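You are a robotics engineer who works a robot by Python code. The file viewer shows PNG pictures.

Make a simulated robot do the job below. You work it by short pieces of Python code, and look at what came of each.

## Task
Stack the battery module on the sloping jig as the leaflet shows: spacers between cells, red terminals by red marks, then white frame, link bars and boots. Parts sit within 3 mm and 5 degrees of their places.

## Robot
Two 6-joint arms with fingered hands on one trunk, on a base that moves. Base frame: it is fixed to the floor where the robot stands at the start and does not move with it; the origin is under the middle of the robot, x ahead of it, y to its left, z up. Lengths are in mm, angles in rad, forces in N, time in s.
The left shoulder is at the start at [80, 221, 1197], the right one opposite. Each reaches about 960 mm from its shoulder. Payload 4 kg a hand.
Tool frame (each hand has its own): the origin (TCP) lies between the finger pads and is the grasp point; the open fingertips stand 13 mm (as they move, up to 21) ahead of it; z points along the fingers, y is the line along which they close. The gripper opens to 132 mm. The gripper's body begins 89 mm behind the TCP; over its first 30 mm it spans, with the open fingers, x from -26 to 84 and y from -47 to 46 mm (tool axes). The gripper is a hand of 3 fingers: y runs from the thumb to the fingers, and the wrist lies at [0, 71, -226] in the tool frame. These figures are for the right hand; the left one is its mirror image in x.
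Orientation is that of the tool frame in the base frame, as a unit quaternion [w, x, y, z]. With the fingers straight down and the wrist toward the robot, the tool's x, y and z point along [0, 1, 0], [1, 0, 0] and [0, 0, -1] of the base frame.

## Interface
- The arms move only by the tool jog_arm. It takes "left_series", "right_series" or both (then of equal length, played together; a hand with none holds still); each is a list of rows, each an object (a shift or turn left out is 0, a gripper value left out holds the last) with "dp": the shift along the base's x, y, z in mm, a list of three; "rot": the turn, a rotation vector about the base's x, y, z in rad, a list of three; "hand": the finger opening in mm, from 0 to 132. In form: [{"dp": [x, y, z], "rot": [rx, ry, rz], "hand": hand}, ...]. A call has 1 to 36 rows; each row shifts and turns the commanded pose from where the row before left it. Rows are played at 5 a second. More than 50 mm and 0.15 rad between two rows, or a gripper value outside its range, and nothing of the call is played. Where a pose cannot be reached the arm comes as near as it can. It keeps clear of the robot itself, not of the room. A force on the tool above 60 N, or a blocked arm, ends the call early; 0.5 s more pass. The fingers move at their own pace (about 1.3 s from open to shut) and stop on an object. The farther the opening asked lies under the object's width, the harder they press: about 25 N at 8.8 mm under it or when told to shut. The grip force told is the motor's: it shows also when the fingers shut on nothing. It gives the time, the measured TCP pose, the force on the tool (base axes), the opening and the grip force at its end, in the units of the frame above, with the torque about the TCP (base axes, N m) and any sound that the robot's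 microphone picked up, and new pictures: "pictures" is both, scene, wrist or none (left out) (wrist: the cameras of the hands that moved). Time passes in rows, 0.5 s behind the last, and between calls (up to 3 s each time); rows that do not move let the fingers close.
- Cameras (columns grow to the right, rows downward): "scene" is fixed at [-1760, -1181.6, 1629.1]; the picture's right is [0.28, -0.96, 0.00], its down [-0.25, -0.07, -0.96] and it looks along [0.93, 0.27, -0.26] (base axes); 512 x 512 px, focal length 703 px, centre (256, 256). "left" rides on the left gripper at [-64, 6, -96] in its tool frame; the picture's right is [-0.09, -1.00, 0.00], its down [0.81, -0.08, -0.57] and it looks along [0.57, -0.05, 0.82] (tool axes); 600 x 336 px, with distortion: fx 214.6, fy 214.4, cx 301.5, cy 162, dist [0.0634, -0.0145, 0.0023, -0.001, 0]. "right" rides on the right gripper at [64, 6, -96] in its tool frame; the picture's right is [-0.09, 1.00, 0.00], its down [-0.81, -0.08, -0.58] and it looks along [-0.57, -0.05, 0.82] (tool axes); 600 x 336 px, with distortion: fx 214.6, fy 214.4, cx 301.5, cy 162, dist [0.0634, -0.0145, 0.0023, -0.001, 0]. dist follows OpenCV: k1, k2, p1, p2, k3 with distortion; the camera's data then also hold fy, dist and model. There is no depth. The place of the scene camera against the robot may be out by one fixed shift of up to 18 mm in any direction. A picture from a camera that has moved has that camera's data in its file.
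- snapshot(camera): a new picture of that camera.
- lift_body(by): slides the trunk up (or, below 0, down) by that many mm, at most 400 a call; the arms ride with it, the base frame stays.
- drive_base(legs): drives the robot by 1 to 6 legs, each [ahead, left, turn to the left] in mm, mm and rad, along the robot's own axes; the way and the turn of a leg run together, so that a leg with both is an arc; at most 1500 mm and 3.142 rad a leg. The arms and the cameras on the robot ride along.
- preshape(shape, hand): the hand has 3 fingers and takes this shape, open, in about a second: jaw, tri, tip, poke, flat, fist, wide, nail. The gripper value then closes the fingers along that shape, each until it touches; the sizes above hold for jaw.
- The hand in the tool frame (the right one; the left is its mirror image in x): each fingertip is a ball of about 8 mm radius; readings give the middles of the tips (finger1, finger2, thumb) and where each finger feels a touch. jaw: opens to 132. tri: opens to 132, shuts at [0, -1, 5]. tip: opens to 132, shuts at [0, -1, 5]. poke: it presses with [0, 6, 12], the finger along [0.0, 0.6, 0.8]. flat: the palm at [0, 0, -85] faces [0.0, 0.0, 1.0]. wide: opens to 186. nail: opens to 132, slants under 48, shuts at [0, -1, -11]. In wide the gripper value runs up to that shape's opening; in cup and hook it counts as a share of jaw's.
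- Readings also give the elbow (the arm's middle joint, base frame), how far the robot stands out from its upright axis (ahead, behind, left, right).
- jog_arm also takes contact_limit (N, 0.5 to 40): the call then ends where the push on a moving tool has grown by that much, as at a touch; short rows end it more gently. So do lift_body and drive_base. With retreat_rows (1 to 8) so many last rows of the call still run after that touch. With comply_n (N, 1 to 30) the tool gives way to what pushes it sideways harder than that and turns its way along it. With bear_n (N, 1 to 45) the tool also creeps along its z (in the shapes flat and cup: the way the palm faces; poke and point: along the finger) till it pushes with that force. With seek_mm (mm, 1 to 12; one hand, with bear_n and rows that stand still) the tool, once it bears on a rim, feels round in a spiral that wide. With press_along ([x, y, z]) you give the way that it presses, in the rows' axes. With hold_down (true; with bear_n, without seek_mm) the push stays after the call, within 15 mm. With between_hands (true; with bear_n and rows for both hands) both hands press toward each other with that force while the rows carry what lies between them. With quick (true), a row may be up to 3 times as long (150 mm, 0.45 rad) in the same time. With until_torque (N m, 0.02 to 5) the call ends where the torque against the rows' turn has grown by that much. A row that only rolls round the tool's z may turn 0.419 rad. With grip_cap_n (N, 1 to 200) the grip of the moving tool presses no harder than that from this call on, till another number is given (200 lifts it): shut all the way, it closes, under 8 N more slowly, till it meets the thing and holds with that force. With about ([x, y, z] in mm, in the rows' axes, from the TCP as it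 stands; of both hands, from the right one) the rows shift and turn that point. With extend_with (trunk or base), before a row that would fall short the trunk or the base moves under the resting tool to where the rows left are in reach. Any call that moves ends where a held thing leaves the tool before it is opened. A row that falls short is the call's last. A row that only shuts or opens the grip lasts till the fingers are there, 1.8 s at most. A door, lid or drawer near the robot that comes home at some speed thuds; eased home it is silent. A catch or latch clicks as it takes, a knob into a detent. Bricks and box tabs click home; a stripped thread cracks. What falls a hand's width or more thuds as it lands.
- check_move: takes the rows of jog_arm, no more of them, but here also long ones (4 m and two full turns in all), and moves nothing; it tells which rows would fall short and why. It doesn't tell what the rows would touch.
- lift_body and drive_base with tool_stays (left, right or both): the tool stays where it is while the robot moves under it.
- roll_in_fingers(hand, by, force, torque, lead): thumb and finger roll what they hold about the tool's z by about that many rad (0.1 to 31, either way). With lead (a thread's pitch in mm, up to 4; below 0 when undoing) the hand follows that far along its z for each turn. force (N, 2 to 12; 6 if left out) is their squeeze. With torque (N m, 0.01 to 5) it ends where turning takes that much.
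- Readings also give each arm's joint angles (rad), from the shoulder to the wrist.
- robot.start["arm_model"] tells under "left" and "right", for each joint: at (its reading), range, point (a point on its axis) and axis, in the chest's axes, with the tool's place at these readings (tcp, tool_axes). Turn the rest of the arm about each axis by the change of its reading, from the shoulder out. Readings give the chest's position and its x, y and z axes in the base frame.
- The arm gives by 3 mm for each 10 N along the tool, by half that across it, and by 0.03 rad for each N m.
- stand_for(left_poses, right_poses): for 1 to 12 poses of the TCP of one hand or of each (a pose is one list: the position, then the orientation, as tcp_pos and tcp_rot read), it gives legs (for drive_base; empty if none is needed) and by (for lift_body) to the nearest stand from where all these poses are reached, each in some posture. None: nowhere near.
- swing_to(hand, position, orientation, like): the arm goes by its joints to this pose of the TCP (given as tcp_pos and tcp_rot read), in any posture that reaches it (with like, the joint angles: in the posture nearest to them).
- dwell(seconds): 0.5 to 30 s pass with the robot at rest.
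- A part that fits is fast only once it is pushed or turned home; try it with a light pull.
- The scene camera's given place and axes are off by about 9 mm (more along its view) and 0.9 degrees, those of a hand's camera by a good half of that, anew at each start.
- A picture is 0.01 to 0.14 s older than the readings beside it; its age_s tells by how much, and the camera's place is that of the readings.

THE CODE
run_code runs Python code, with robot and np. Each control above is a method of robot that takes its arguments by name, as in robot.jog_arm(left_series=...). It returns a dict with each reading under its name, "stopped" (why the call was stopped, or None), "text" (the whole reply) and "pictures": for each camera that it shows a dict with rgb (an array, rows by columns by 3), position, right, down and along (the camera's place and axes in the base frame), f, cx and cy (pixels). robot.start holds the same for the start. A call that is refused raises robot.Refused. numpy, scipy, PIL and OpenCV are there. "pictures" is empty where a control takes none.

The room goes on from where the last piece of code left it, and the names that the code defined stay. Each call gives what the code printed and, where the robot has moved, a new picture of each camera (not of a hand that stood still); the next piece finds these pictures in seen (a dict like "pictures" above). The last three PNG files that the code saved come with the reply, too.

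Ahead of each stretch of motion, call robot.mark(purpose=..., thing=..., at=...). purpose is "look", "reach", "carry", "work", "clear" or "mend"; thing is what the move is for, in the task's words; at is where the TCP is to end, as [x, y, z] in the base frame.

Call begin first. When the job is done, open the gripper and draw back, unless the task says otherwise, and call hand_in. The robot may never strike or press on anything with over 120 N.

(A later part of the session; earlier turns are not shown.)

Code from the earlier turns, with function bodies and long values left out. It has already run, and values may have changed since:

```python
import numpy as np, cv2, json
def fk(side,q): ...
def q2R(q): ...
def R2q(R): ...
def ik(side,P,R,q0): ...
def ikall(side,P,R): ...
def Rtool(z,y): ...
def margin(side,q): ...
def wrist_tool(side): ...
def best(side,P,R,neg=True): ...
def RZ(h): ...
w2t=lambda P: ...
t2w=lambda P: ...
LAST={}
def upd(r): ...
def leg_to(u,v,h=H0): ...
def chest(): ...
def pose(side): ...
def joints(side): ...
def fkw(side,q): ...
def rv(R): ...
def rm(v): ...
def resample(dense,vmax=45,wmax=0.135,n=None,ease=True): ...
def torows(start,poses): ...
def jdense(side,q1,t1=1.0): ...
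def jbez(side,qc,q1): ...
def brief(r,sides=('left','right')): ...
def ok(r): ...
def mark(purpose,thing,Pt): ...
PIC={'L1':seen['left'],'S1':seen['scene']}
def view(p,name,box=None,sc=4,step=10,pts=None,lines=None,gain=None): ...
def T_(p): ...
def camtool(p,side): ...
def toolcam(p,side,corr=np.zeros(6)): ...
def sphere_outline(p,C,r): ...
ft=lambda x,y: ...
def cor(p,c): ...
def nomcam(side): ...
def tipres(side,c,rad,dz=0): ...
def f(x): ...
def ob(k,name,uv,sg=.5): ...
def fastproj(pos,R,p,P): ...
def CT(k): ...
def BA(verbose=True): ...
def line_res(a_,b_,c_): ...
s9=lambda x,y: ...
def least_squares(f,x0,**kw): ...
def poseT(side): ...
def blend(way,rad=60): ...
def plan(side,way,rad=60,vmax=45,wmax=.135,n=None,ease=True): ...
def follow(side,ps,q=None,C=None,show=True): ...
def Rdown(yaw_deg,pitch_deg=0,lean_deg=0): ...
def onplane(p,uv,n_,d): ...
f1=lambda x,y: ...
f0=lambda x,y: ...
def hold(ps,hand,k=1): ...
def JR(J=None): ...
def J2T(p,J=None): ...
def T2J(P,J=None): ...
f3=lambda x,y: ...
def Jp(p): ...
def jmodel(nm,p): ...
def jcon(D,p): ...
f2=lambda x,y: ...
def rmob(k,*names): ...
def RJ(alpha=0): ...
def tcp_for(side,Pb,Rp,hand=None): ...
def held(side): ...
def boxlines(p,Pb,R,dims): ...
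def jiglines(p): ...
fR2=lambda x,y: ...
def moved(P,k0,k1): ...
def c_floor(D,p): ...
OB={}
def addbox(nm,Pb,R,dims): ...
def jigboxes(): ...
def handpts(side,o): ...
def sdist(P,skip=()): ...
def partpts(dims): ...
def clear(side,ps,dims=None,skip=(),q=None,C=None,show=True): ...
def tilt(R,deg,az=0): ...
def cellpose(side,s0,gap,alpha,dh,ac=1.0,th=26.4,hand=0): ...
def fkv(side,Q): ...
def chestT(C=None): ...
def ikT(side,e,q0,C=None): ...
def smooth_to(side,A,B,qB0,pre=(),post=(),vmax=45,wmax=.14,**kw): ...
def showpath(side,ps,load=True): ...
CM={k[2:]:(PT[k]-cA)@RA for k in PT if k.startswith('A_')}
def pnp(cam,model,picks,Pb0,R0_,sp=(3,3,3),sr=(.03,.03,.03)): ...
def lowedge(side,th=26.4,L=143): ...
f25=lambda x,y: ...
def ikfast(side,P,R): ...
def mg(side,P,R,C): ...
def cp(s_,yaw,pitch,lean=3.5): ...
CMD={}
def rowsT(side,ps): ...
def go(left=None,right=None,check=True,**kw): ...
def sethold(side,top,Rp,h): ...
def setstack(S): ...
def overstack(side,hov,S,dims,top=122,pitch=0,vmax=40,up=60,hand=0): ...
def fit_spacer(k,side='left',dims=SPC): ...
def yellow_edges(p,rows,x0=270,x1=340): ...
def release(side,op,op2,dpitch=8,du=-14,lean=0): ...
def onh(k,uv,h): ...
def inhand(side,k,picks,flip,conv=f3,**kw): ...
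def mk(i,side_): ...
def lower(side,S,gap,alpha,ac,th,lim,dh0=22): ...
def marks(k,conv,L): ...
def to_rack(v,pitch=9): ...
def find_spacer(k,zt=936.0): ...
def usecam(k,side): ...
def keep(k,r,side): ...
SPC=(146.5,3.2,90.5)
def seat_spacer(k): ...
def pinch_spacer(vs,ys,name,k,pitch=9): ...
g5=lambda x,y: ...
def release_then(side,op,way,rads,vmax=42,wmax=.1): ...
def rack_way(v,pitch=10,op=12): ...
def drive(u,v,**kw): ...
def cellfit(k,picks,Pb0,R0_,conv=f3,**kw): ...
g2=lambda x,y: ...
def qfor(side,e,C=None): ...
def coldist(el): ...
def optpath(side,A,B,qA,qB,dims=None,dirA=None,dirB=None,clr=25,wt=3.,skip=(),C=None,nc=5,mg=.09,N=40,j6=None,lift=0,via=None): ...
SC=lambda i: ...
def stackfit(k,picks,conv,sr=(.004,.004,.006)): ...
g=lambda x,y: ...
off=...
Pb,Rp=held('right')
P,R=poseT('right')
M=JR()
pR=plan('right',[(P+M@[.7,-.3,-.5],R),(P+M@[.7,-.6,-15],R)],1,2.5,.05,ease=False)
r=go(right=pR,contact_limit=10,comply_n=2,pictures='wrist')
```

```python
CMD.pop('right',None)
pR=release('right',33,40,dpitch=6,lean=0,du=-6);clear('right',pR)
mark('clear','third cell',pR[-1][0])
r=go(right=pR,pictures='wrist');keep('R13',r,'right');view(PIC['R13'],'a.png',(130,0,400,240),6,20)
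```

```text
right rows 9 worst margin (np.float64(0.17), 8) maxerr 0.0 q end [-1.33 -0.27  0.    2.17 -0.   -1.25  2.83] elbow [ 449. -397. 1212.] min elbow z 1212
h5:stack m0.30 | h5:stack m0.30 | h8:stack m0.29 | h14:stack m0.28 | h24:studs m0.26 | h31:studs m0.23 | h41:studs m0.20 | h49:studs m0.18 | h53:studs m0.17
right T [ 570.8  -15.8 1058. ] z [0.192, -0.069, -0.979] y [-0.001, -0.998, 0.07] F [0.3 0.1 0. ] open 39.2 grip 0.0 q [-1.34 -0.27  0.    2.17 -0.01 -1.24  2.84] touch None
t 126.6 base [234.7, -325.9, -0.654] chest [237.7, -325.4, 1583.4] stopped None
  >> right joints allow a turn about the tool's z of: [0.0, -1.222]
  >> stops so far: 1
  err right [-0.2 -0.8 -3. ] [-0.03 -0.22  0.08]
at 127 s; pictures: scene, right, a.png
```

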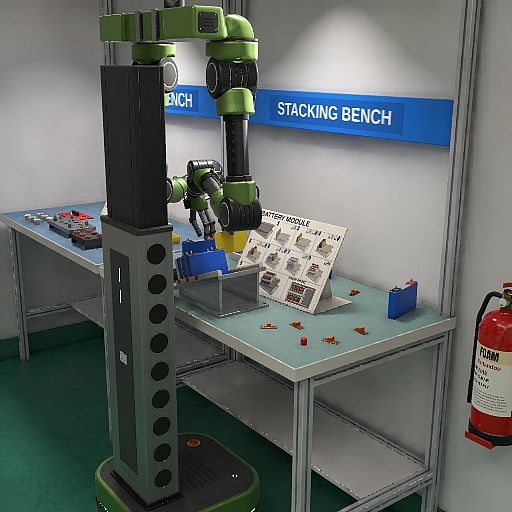

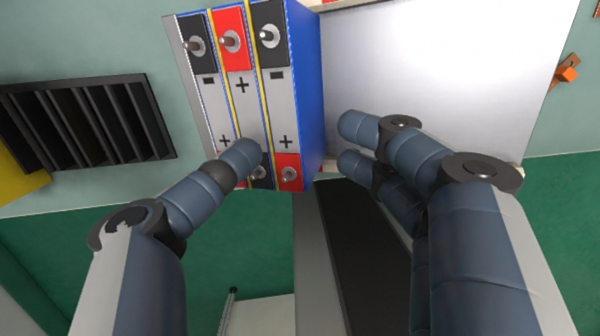

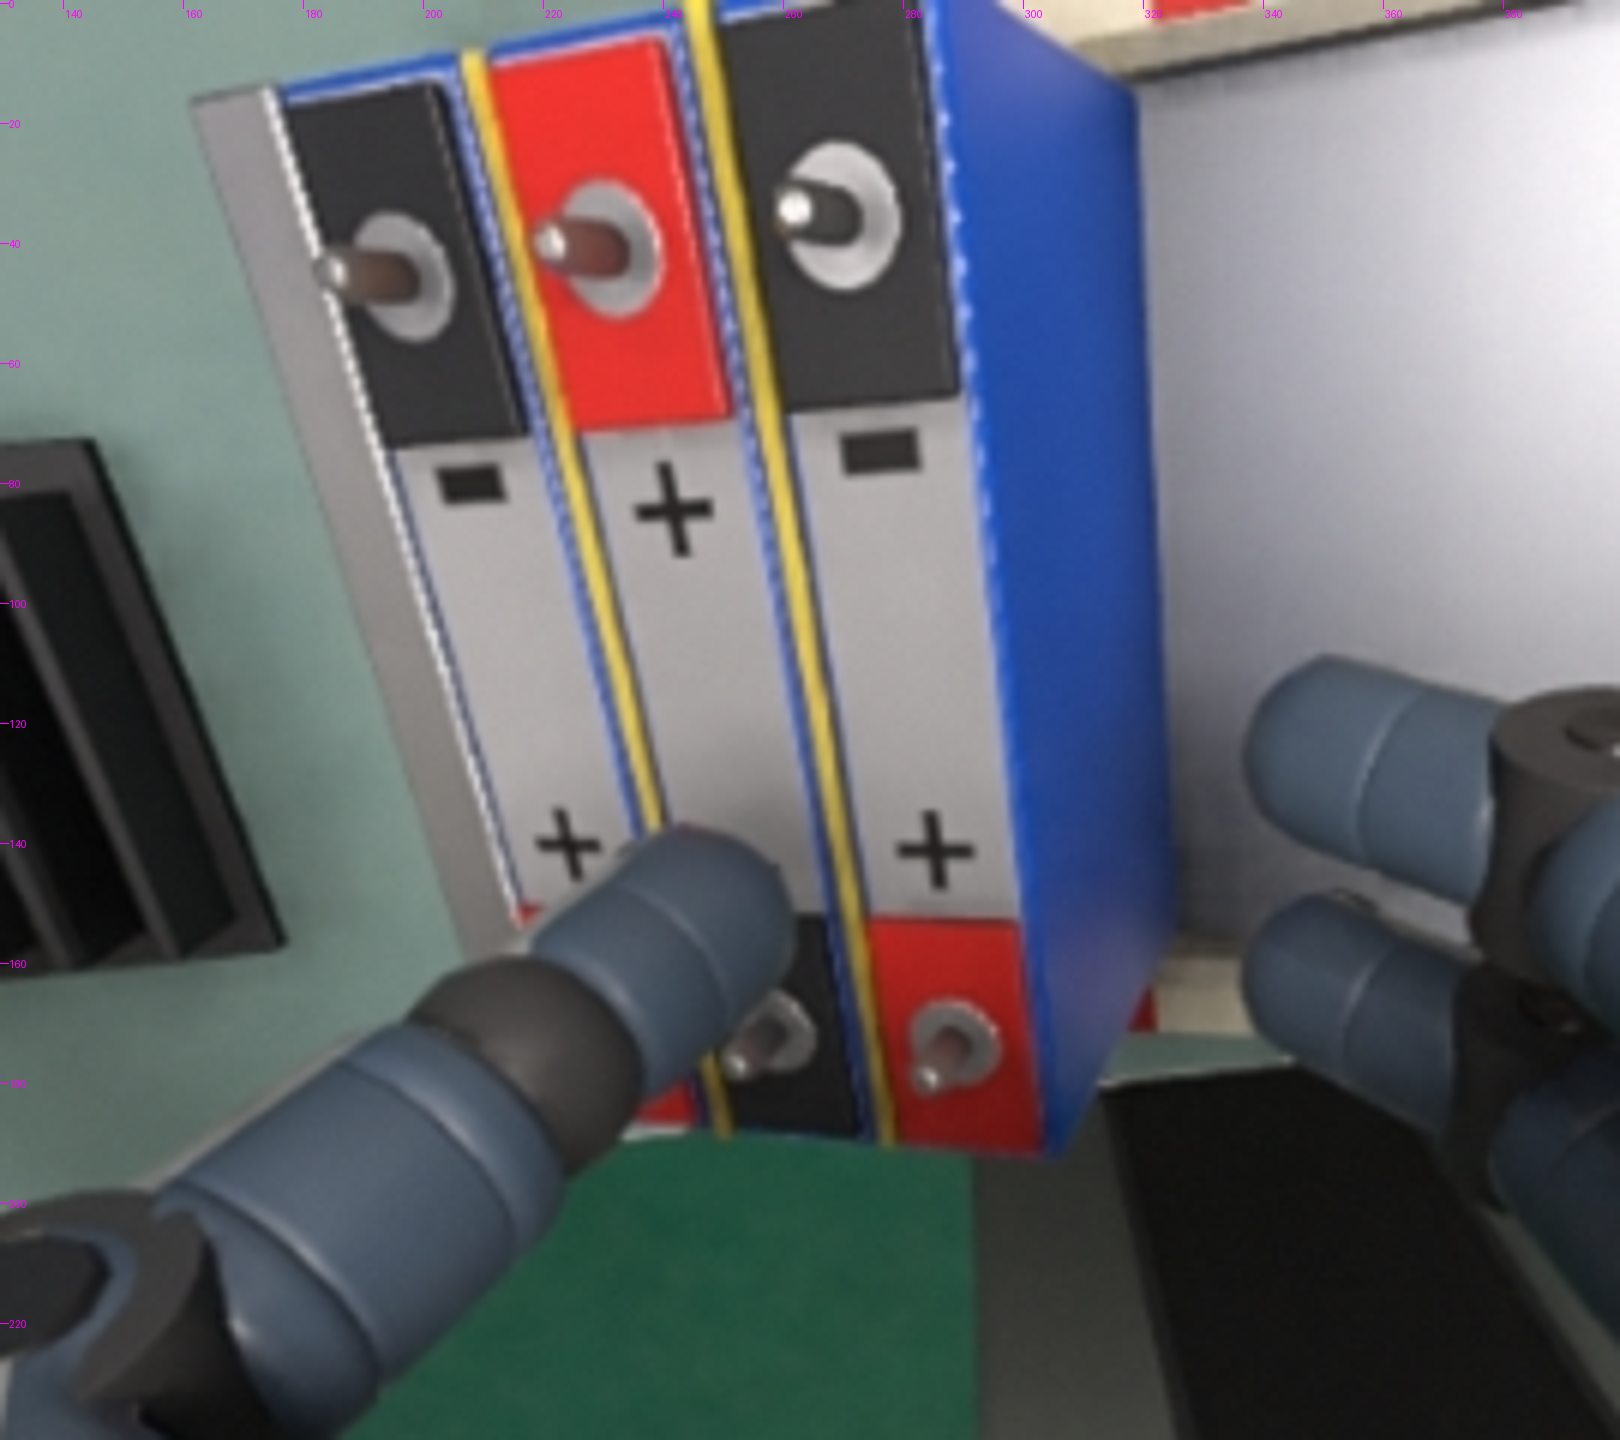

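```python
S_=100.0;setstack(S_)
P,R=poseT('right');eC=(np.array([990,-544,1000.]),Rdown(14.8,0),44);print(qfor('right',eC),qfor('right',(np.array([995,-543,923.]),Rdown(14.8,-2))))
pR=smooth_to('right',(P+[0,-2,2],R,40),eC,qfor('right',eC),dirA=[0,-1,.4],wt=1,clr=40,nc=6,vmax=48,wmax=.145,via=[[620,-170,1100],[670,-400,1030],[850,-540,1020]])
clear('right',pR);showpath('right',pR,False)
fit_spacer('L26')
hovL=cellpose('left',S_,13,17.3,30,.5,3.2);P,R=poseT('left')
pL=smooth_to('left',(P+[-1,0,1],R,0),hovL,qfor('left',hovL),dims=SPC,dirA=[-1,0,.5],dirB=[0,.3,-1],clr=22,vmax=36,wmax=.1,via=[[690,150,1070],[600,60,1115],[580,-45,1115]])
clear('left',pL,SPC);showpath('left',pL)
P,R=poseT('left');pL=[(P,R,0)]*10+pL
print(robot.check_move(left_series=rowsT('left',pL)+[{}]*max(0,len(pR)-len(pL)),right_series=rowsT('right',pR)+[{}]*max(0,len(pL)-len(pR)))['text'][:300])
```

```text
[ 0.27  0.41  0.    1.18 -0.62 -1.26 -2.01] [ 0.26  0.52  0.    0.77 -0.72 -1.06 -1.81]
right rows 26 worst margin (np.float64(0.09), 11) maxerr 0.0 q end [ 0.27  0.41  0.    1.18 -0.62 -1.26 -2.01] elbow [ 641. -384. 1255.] min elbow z 1207
h50:studs m0.27 | h67:studs m0.26 | h89:stack m0.19 | h107:slope m0.16 | h89:slope m0.14 | h69:rail-1 m0.14 | h48:rail-1 m0.16 | h40:slope m0.14 | h48:slope m0.11 | h63:slope m0.10 | h78:slope m0.09 | h83:slope m0.09 | h85:slope m0.09 | h90:table m0.10 | h89:table m0.11 | h75:leaflet m0.12 | h63:leaflet m0.14 | h56:leaflet m0.16 | h52:leaflet m0.20 | h56:leaflet m0.25 | h62:leaflet m0.32 | h57:C m0.41 | h40:C m0.51 | h40:C m0.62 | h42:C m0.70 | h43:C m0.75
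571,-32,1067 t11; 569,-66,1076 t9; 567,-103,1081 t7; 565,-140,1080 t7; 565,-177,1073 t8; 565,-213,1061 t9; 564,-244,1045 t11; 562,-270,1027 t13; 562,-292,1010 t14; 567,-310,994 t15; 577,-328,979 t16; 592,-347,966 t16; 610,-366,957 t15; 630,-386,951 t14; 654,-406,949 t12; 681,-425,952 t10; 709,-444,958 t9; 740,-463,966 t7; 773,-480,976 t5; 807,-496,985 t4; 842,-509,991 t3; 878,-520,996 t2; 914,-528,998 t1; 950,-536,999 t1; 977,-541,999 t0; 990,-544,999 t0
spacer: shift 0.8 tilt -1.2 yaw -0.3 dth -0.3 rms 0.33
[13.54 -5.73 82.16]
left rows 13 worst margin (np.float64(0.09), 7) maxerr 0.0 q end [-0.89 -0.74  0.    2.33  0.35 -0.99  2.3 ] elbow [ 323.  280. 1280.] min elbow z 1208
h71:leaflet p83:table m0.20 | h82:leaflet p83:stack m0.19 | h96:leaflet p54:stack m0.21 | h109:leaflet p32:stack m0.23 | h108:studs p23:studs m0.21 | h107:studs p25:studs m0.16 | h105:studs p30:studs m0.12 | h98:studs p26:studs m0.09 | h86:studs p24:stack m0.09 | h75:studs p23:stack m0.11 | h58:stack p25:stack m0.15 | h36:stack p18:stack m0.20 | h25:stack p11:rail1 m0.24
792,162,1009 t3; 764,149,1026 t1; 741,128,1043 t0; 723,103,1061 t0; 710,75,1078 t1; 701,45,1094 t1; 690,15,1109 t0; 670,-13,1112 t1; 644,-34,1101 t1; 616,-49,1084 t2; 590,-56,1062 t2; 579,-54,1038 t3; 578,-50,1026 t3
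every row is in reach
left fingertips at the last pose, as now bent (base frame): [[443.0, -395.0, 1026.0], [424.0, -381.0, 1020.0], [425.0, -399.0, 1023.0]]
right fingertips at the last pose, as now bent (base frame): [[454.0, -1006.0, 994.0], [476.0, -1015.0, 994.0], [443.0, -1063.0, 995.0]]
at 127 s; pictures: scene
```

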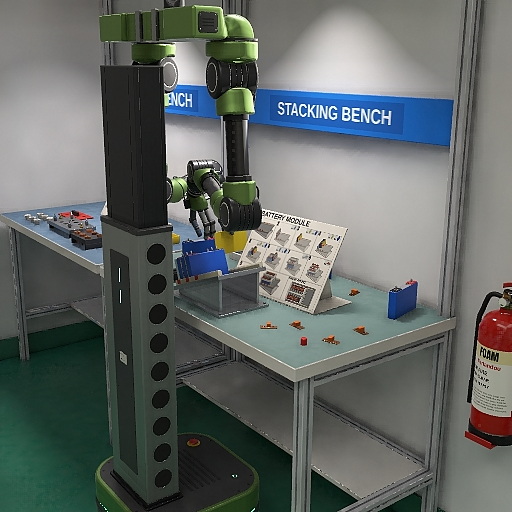

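```python
mark('carry','third spacer (right hand goes to the fifth cell)',pL[-1][0])
r=go(left=pL,right=pR,pictures='wrist');keep('L27',r,'left');keep('R14',r,'right');fit_spacer('L27');lowedge('left',3.2,146.5)
view(PIC['L27'],'a.png',(110,0,470,290),5,20);view(PIC['R14'],'b.png',(230,0,400,230),6,20)
```

```text
left T [ 577.7  -50.5 1024.9] z [0.174, 0.026, -0.984] y [-0.006, 1.0, 0.025] F [0.6 0.2 0.5] open 0.3 grip 25.1 q [-0.91 -0.75  0.    2.34  0.34 -0.97  2.32] touch [[-11.3, 2.5, 3.9], [10.7, 1.3, 4.5], [0.0, -1.3, 3.8]]
right T [ 990.5 -547.9  998.2] z [-0.004, -0.002, -1.0] y [-0.253, 0.968, -0.001] F [ 0.1  0.3 -0.6] open 42.6 grip 0.1 q [ 0.27  0.41  0.    1.19 -0.62 -1.26 -2.01] touch None
t 133.0 base [234.7, -325.8, -0.654] chest [236.9, -328.0, 1584.2] stopped None
  >> left joints allow a turn about the tool's z of: [1.396, -0.349]
  >> right joints allow a turn about the tool's z of: [1.571, -0.698]
  >> stops so far: 1
  err left [-1.   0.3 -1.7] [ 0.13 -0.16 -0.16]
  err right [ 0.5 -3.9 -1.8] [-0.1   0.21 -0.17]
spacer: shift -0.5 tilt 1.2 yaw 0.2 dth 0.1 rms 0.28
[13.55 -4.59 82.23]
foot corners (near-down, near-up, far-down, far-up) [[-72.6, 111.8, 31.9], [-72.6, 114.8, 30.9], [73.9, 111.7, 32.3], [73.9, 114.7, 31.3]] alpha 18.6
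at 133 s; pictures: scene, right, left, a.png, b.png
```

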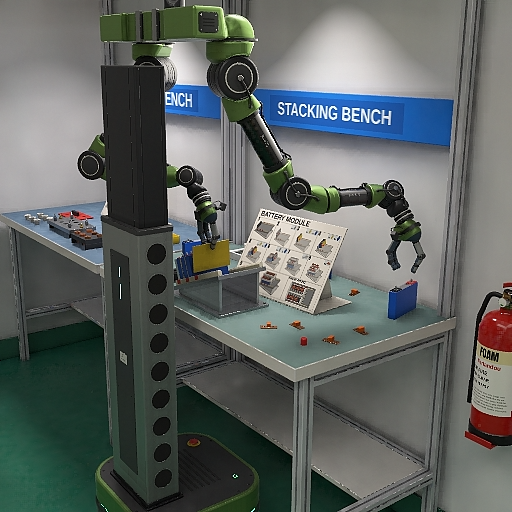

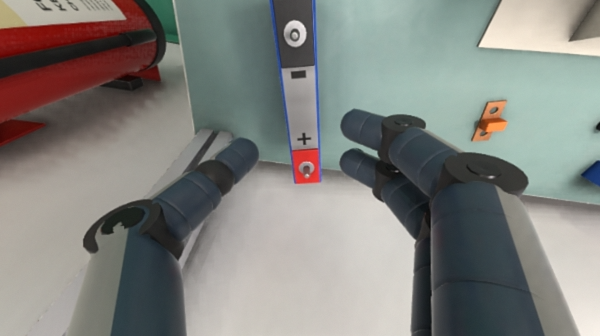

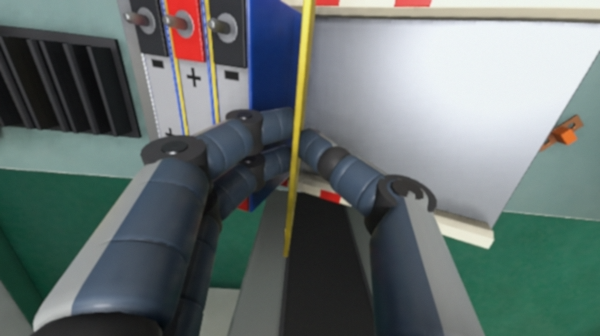

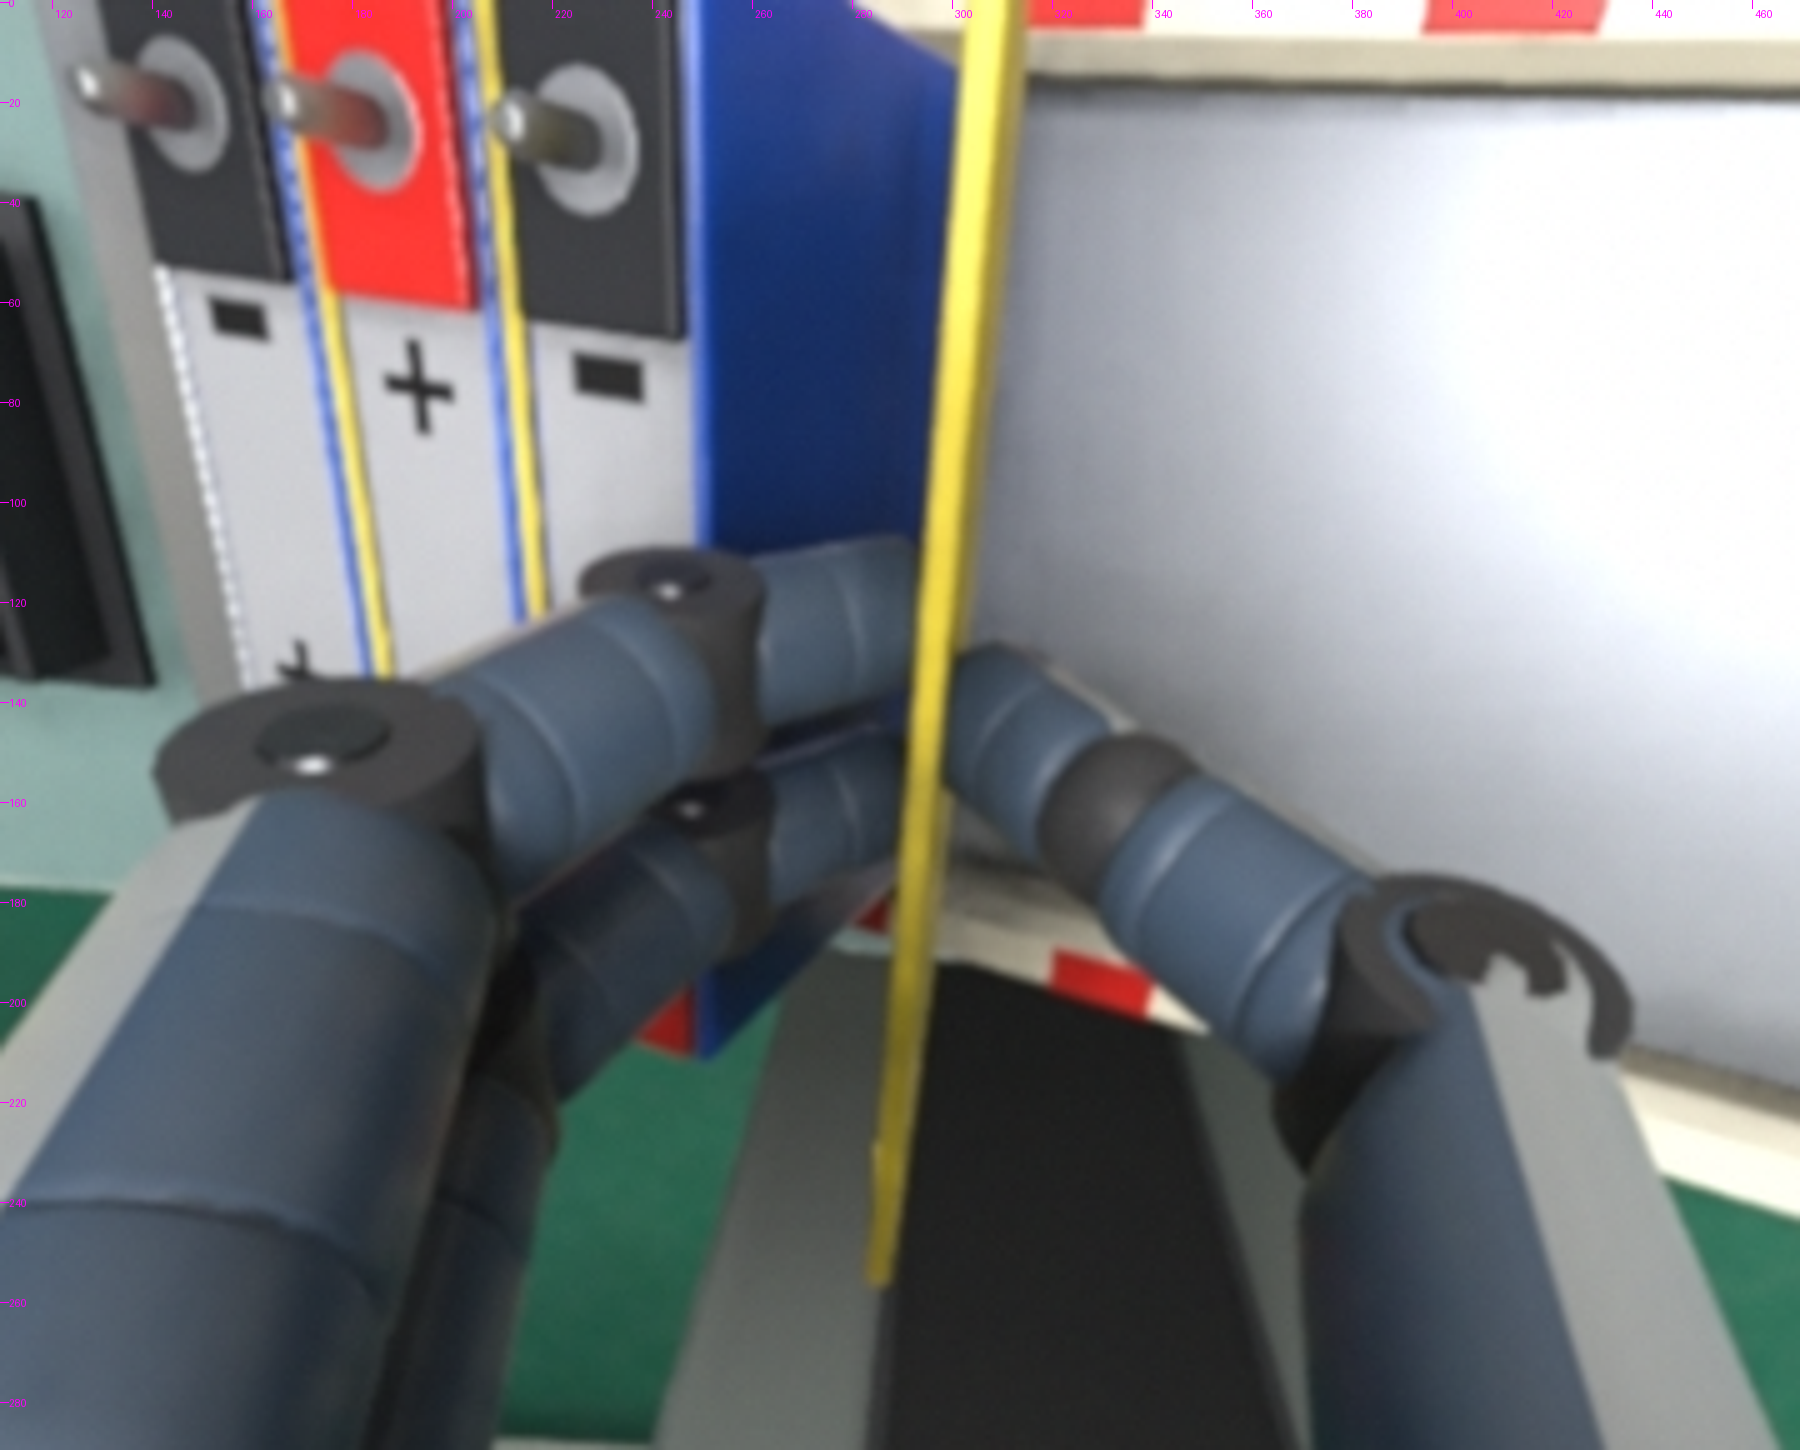

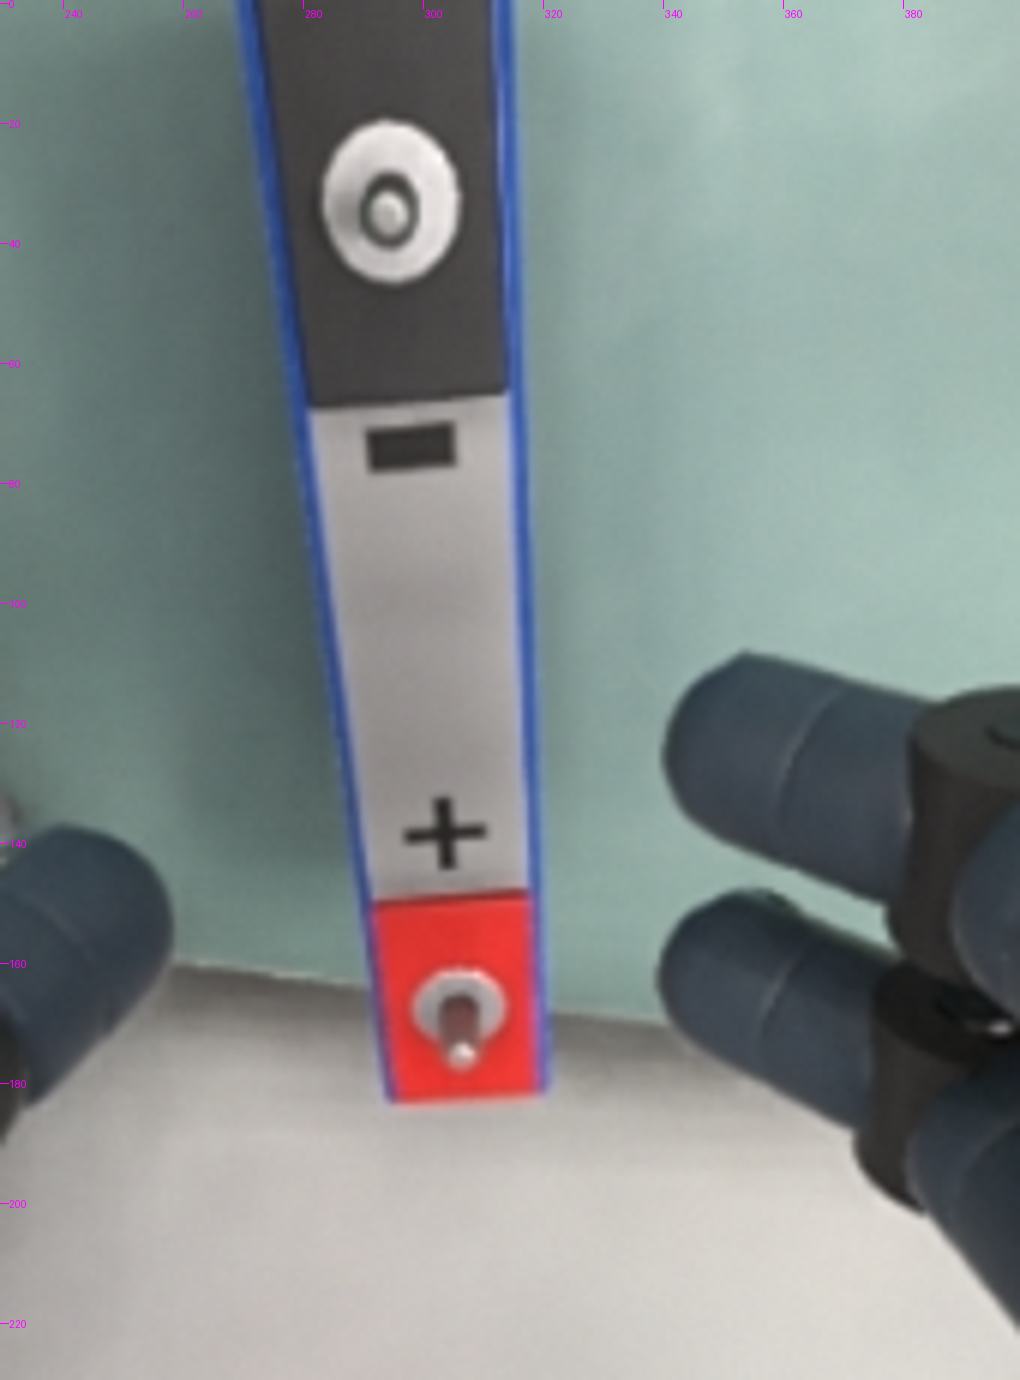

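```python
import inspect
cv=lambda x,y:(x/5+109.5,y/5-.5)
c_=stackfit('L27',{'1pb':(180,105),'1minus':(239,318),'2pr':(372,122),'2plus':(419,387),'3pb':(587,140),'3minus':(608,377)},cv)
print('pad3',onh('L27',cv(587,140),90)); lowedge('left',3.2,146.5)
print(CM); print({k:(np.round(v[0]),np.round(v[2])) for k,v in OB.items()}); print(S_, poseT('left'),poseT('right'),CMD.keys())
view(PIC['L27'],'a.png',(110,0,450,336),3.5,20)
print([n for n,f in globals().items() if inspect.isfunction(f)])
```

```text
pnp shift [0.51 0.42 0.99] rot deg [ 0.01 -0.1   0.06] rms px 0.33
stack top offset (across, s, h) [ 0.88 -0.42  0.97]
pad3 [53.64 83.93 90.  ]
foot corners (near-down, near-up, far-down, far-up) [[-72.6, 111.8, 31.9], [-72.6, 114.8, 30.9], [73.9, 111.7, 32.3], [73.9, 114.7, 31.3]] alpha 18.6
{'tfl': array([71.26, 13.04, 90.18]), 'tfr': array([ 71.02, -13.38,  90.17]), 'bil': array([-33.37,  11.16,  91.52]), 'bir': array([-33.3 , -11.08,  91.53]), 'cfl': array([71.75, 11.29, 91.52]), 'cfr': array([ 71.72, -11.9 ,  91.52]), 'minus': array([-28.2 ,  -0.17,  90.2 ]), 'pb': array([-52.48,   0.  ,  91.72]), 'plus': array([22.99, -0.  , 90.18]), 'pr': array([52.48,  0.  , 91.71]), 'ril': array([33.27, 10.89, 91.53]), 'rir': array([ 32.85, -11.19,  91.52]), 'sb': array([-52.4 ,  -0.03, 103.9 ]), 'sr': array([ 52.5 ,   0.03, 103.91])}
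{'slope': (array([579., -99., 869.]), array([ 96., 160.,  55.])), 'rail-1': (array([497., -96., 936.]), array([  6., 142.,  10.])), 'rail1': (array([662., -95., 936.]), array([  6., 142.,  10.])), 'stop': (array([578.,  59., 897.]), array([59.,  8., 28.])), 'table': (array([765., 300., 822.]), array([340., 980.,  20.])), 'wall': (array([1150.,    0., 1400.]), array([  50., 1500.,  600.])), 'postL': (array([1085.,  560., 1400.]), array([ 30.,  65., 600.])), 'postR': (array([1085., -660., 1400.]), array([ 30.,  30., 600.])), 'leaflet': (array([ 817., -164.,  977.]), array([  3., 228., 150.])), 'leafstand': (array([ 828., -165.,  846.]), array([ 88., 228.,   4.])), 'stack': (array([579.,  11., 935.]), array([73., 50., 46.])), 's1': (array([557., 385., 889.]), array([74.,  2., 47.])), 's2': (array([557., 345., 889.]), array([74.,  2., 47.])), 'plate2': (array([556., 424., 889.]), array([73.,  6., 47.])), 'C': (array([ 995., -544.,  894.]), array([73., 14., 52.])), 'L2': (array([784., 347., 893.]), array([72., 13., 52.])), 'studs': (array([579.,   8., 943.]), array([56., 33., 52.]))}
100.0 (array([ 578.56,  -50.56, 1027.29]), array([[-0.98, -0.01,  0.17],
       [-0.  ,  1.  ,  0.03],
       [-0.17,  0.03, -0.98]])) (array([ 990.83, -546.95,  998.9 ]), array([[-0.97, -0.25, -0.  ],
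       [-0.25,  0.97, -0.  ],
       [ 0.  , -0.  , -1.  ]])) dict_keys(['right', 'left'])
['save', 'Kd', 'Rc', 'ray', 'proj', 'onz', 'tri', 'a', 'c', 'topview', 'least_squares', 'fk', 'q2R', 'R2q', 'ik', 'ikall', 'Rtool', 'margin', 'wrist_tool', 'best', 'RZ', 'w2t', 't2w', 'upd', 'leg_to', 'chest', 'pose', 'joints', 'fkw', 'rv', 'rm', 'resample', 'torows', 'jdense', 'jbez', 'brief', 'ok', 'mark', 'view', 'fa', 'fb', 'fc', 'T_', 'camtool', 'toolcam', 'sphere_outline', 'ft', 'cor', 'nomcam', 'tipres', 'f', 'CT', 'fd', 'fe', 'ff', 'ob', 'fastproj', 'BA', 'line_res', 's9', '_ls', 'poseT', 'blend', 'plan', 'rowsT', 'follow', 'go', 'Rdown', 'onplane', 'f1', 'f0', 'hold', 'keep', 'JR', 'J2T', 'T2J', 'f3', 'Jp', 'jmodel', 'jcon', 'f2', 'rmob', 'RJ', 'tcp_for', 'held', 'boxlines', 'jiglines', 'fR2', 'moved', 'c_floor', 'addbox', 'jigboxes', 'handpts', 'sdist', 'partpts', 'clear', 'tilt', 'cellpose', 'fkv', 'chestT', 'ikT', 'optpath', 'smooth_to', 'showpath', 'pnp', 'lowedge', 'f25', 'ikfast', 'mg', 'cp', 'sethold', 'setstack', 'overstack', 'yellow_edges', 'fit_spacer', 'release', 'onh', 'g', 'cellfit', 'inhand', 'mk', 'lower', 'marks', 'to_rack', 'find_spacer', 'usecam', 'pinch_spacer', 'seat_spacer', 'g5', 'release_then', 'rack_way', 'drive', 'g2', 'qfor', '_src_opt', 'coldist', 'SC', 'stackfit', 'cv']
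at 133 s; pictures: a.png
```

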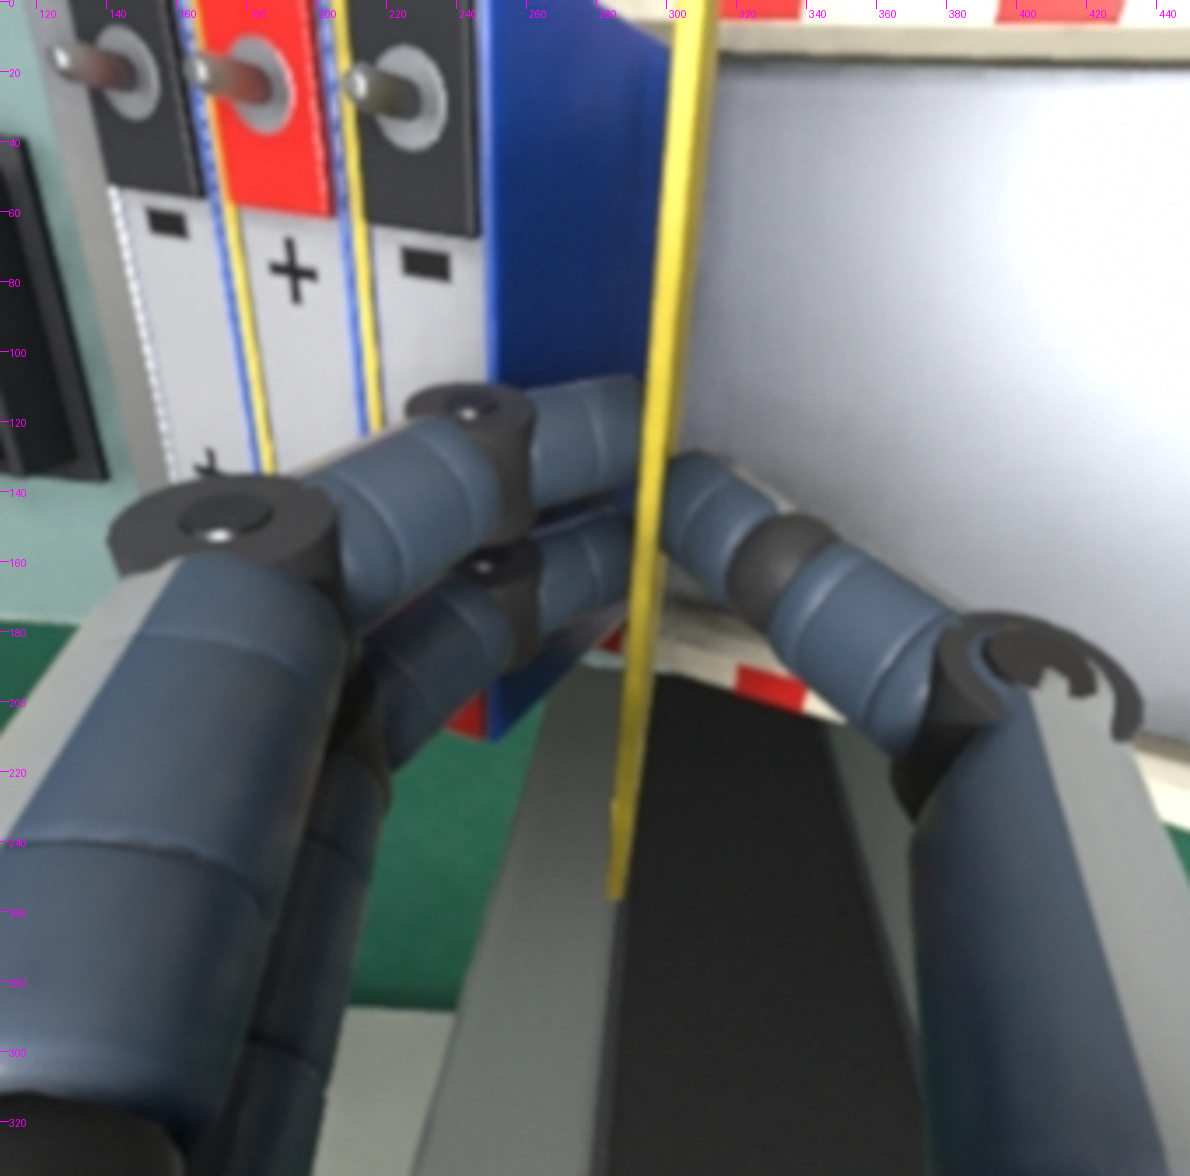

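```python
ps=lower('left',99.8,1.0,17.3,1.2,3.2,4)
mark('carry','spacer 3',ps[-1][0])
r=go(left=ps,contact_limit=4,pictures='wrist');keep('L28',r,'left');lowedge('left',3.2,146.5)
view(PIC['L28'],'a.png',(110,0,450,336),3.5,20)
```

```text
left rows 11 worst margin (np.float64(0.24), 0) maxerr 0.0 q end [-0.85 -0.73  0.    2.21  0.43 -0.88  2.19] elbow [ 318.  272. 1280.] min elbow z 1280
h21:stack p9:stack m0.24 | h17:stack p7:stack m0.25 | h14:stack p4:stack m0.26 | h11:stack p3:stack m0.27 | h8:stack p2:stack m0.28 | h6:stack p1:stack m0.29 | h4:stack p1:stack m0.31 | h2:stack p1:stack m0.32 | h0:stack p1:stack m0.33 | h-1:stack p2:stack m0.34 | h-3:stack p5:stack m0.36
left T [ 580.2  -45.8 1006.6] z [0.173, 0.0, -0.985] y [-0.008, 1.0, -0.001] F [-1.1  0.3 -0.7] open 0.3 grip 25.1 q [-0.83 -0.76  0.    2.28  0.43 -0.92  2.19] touch [[-12.0, 2.5, 4.0], [10.5, 1.1, 4.8], [-0.3, -2.5, 3.3]]
t 135.2 base [234.7, -325.8, -0.654] chest [237.1, -328.2, 1584.2] stopped stopped in row 8 (left hand): the force on the tool changed by as much as was asked; the commanded pose now lies on the row's line, as far along as the tool got
  >> left joints allow a turn about the tool's z of: [1.396, -0.175]
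  >> stops so far: 1
  >> stopped in row 8 (left hand): the force on the tool changed by as much as was asked; the commanded pose now lies on the row's line, as far along as the tool got
foot corners (near-down, near-up, far-down, far-up) [[-71.3, 101.6, 13.3], [-71.3, 104.7, 12.4], [75.2, 101.7, 13.3], [75.2, 104.7, 12.4]] alpha 17.2
at 135 s; pictures: scene, left, a.png
```

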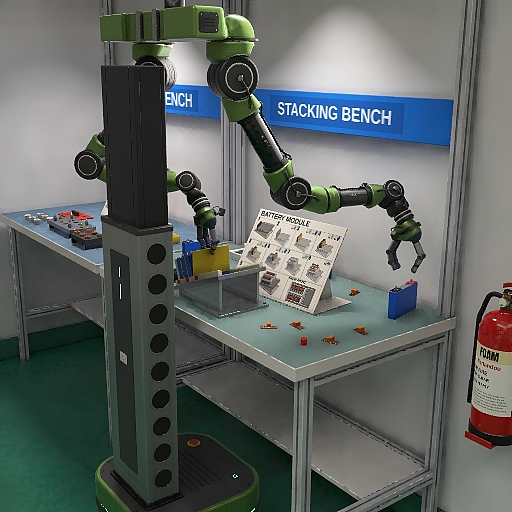

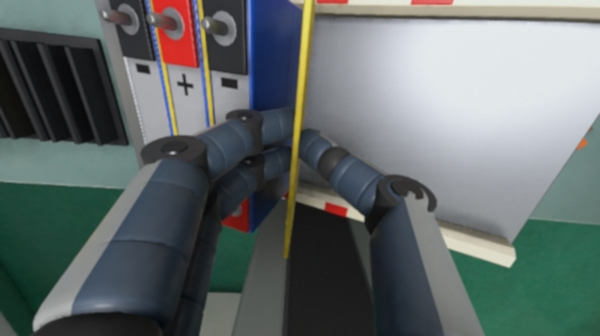

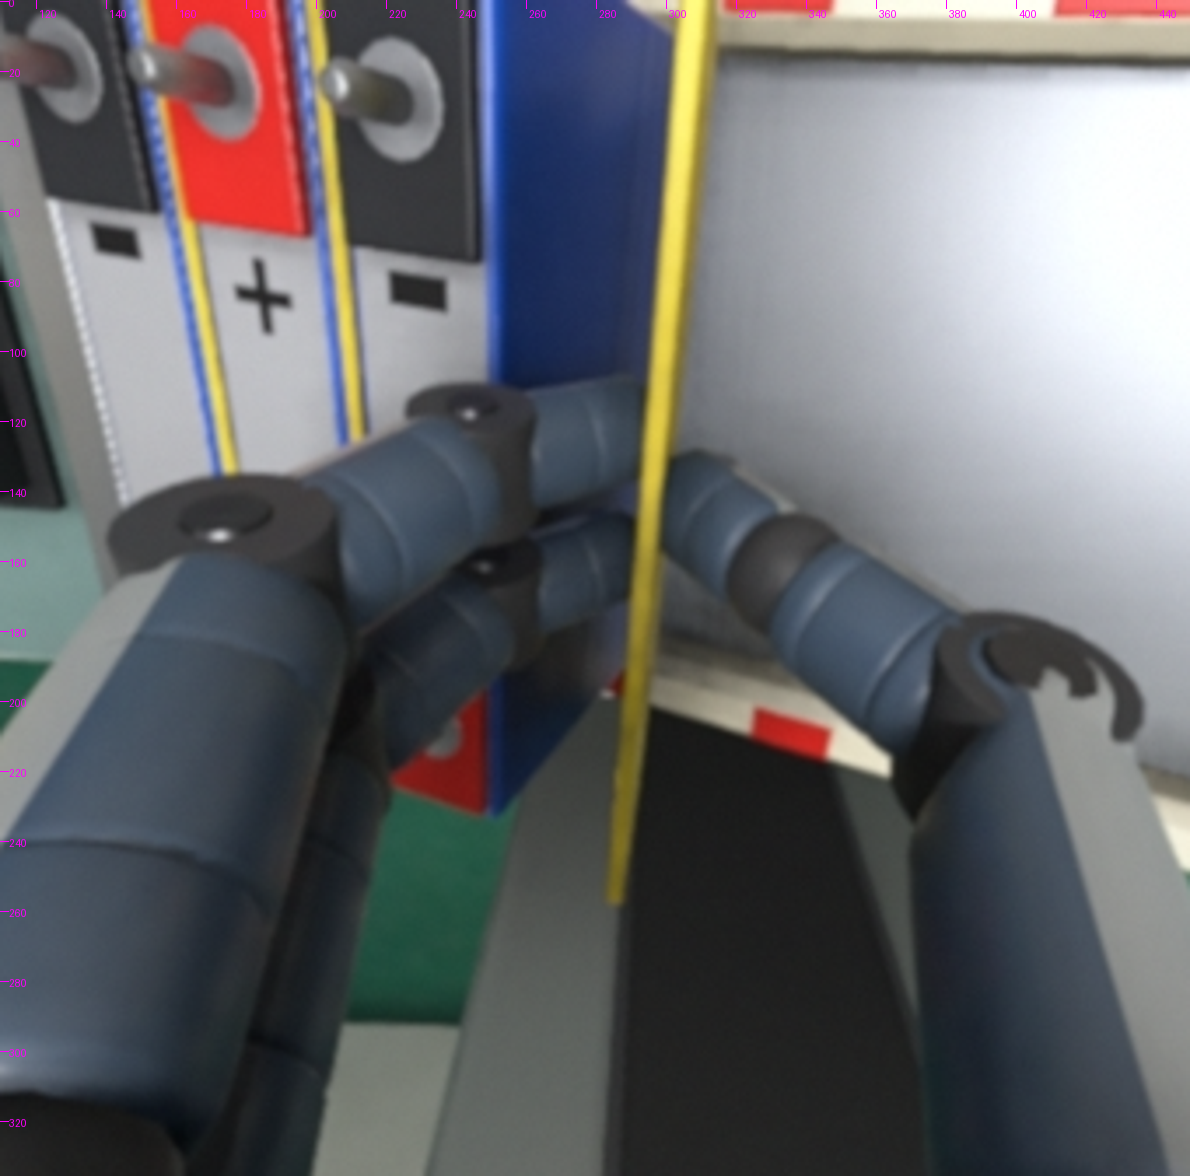

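```python
CMD.pop('left',None)
ps=plan('left',[cellpose('left',99.8,1.2,17.3,11,.6,3.2),cellpose('left',99.8,1.2,17.3,-5,.6,3.2)],2,4,.03,ease=False)
mark('carry','spacer 3',ps[-1][0])
r=go(left=ps,contact_limit=4,comply_n=1.5,pictures='wrist');keep('L29',r,'left');lowedge('left',3.2,146.5)
view(PIC['L29'],'a.png',(110,0,450,336),3.5,20)
```

```text
left T [ 580.8  -45.6 1003.5] z [0.174, 0.001, -0.985] y [-0.009, 1.0, -0.0] F [-0.2  0.5  0.6] open 0.3 grip 24.7 q [-0.84 -0.76  0.    2.27  0.42 -0.91  2.2 ] touch [[-11.8, 1.5, 3.9], [11.8, 2.2, 4.4], [-0.5, -0.7, 3.9]]
t 136.1 base [234.7, -325.8, -0.654] chest [237.0, -328.0, 1584.1] stopped stopped in row 3 (left hand): the force on the tool changed by as much as was asked; the commanded pose now lies on the row's line, as far along as the tool got
  >> left joints allow a turn about the tool's z of: [1.396, -0.175]
  >> stops so far: 1
  >> stopped in row 3 (left hand): the force on the tool changed by as much as was asked; the commanded pose now lies on the row's line, as far along as the tool got
foot corners (near-down, near-up, far-down, far-up) [[-72.2, 101.7, 9.3], [-72.2, 104.7, 8.4], [74.3, 101.8, 10.0], [74.3, 104.8, 9.1]] alpha 17.1
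at 136 s; pictures: scene, a.png
```

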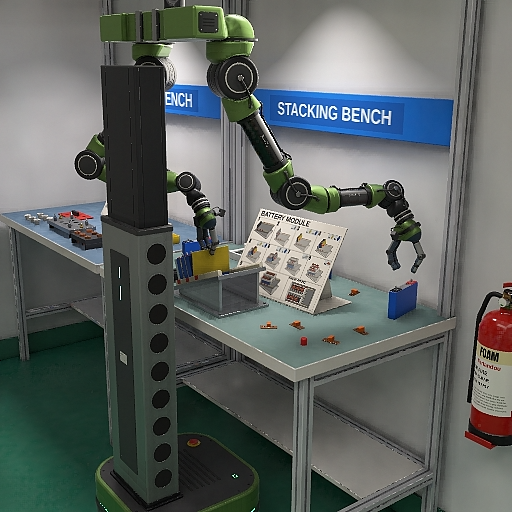

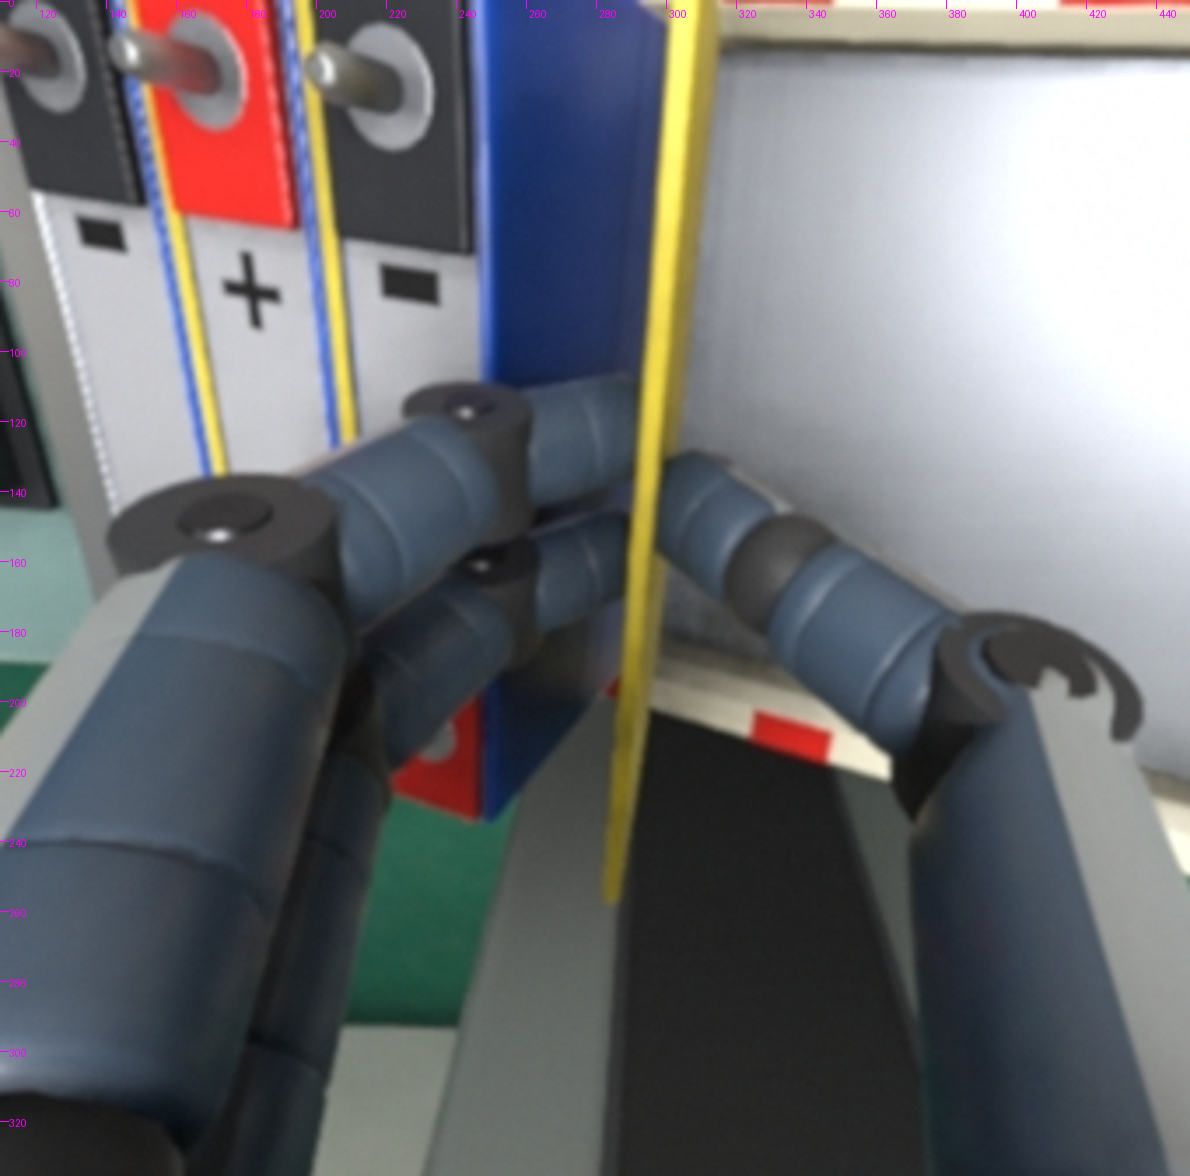

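```python
CMD.pop('left',None)
ps=plan('left',[cellpose('left',99.8,2.2,17.1,6,1.0,3.2),cellpose('left',99.8,2.0,17.1,-4.5,1.0,3.2)],2,3,.03,ease=False)
mark('carry','spacer 3',ps[-1][0])
r=go(left=ps,contact_limit=7,comply_n=1.5,pictures='wrist');keep('L30',r,'left');lowedge('left',3.2,146.5)
view(PIC['L30'],'a.png',(110,0,450,336),3.5,20)
```

```text
left T [578.9 -50.4 994.5] z [0.174, 0.001, -0.985] y [-0.009, 1.0, -0.0] F [-0.5  1.1  4. ] open 0.3 grip 25.2 q [-0.87 -0.74  0.    2.23  0.41 -0.88  2.22] touch [[-11.8, 2.1, 3.5], [11.5, 1.3, 5.1], [-0.5, -0.1, 4.2]]
t 137.5 base [234.7, -325.8, -0.654] chest [236.8, -327.9, 1584.3] stopped None
  >> left joints allow a turn about the tool's z of: [1.571, -0.175]
  >> stops so far: 1
foot corners (near-down, near-up, far-down, far-up) [[-71.5, 103.2, -0.3], [-71.5, 106.2, -1.2], [75.0, 103.3, 0.2], [75.0, 106.4, -0.8]] alpha 17.2
at 137 s; pictures: scene, left, a.png
```

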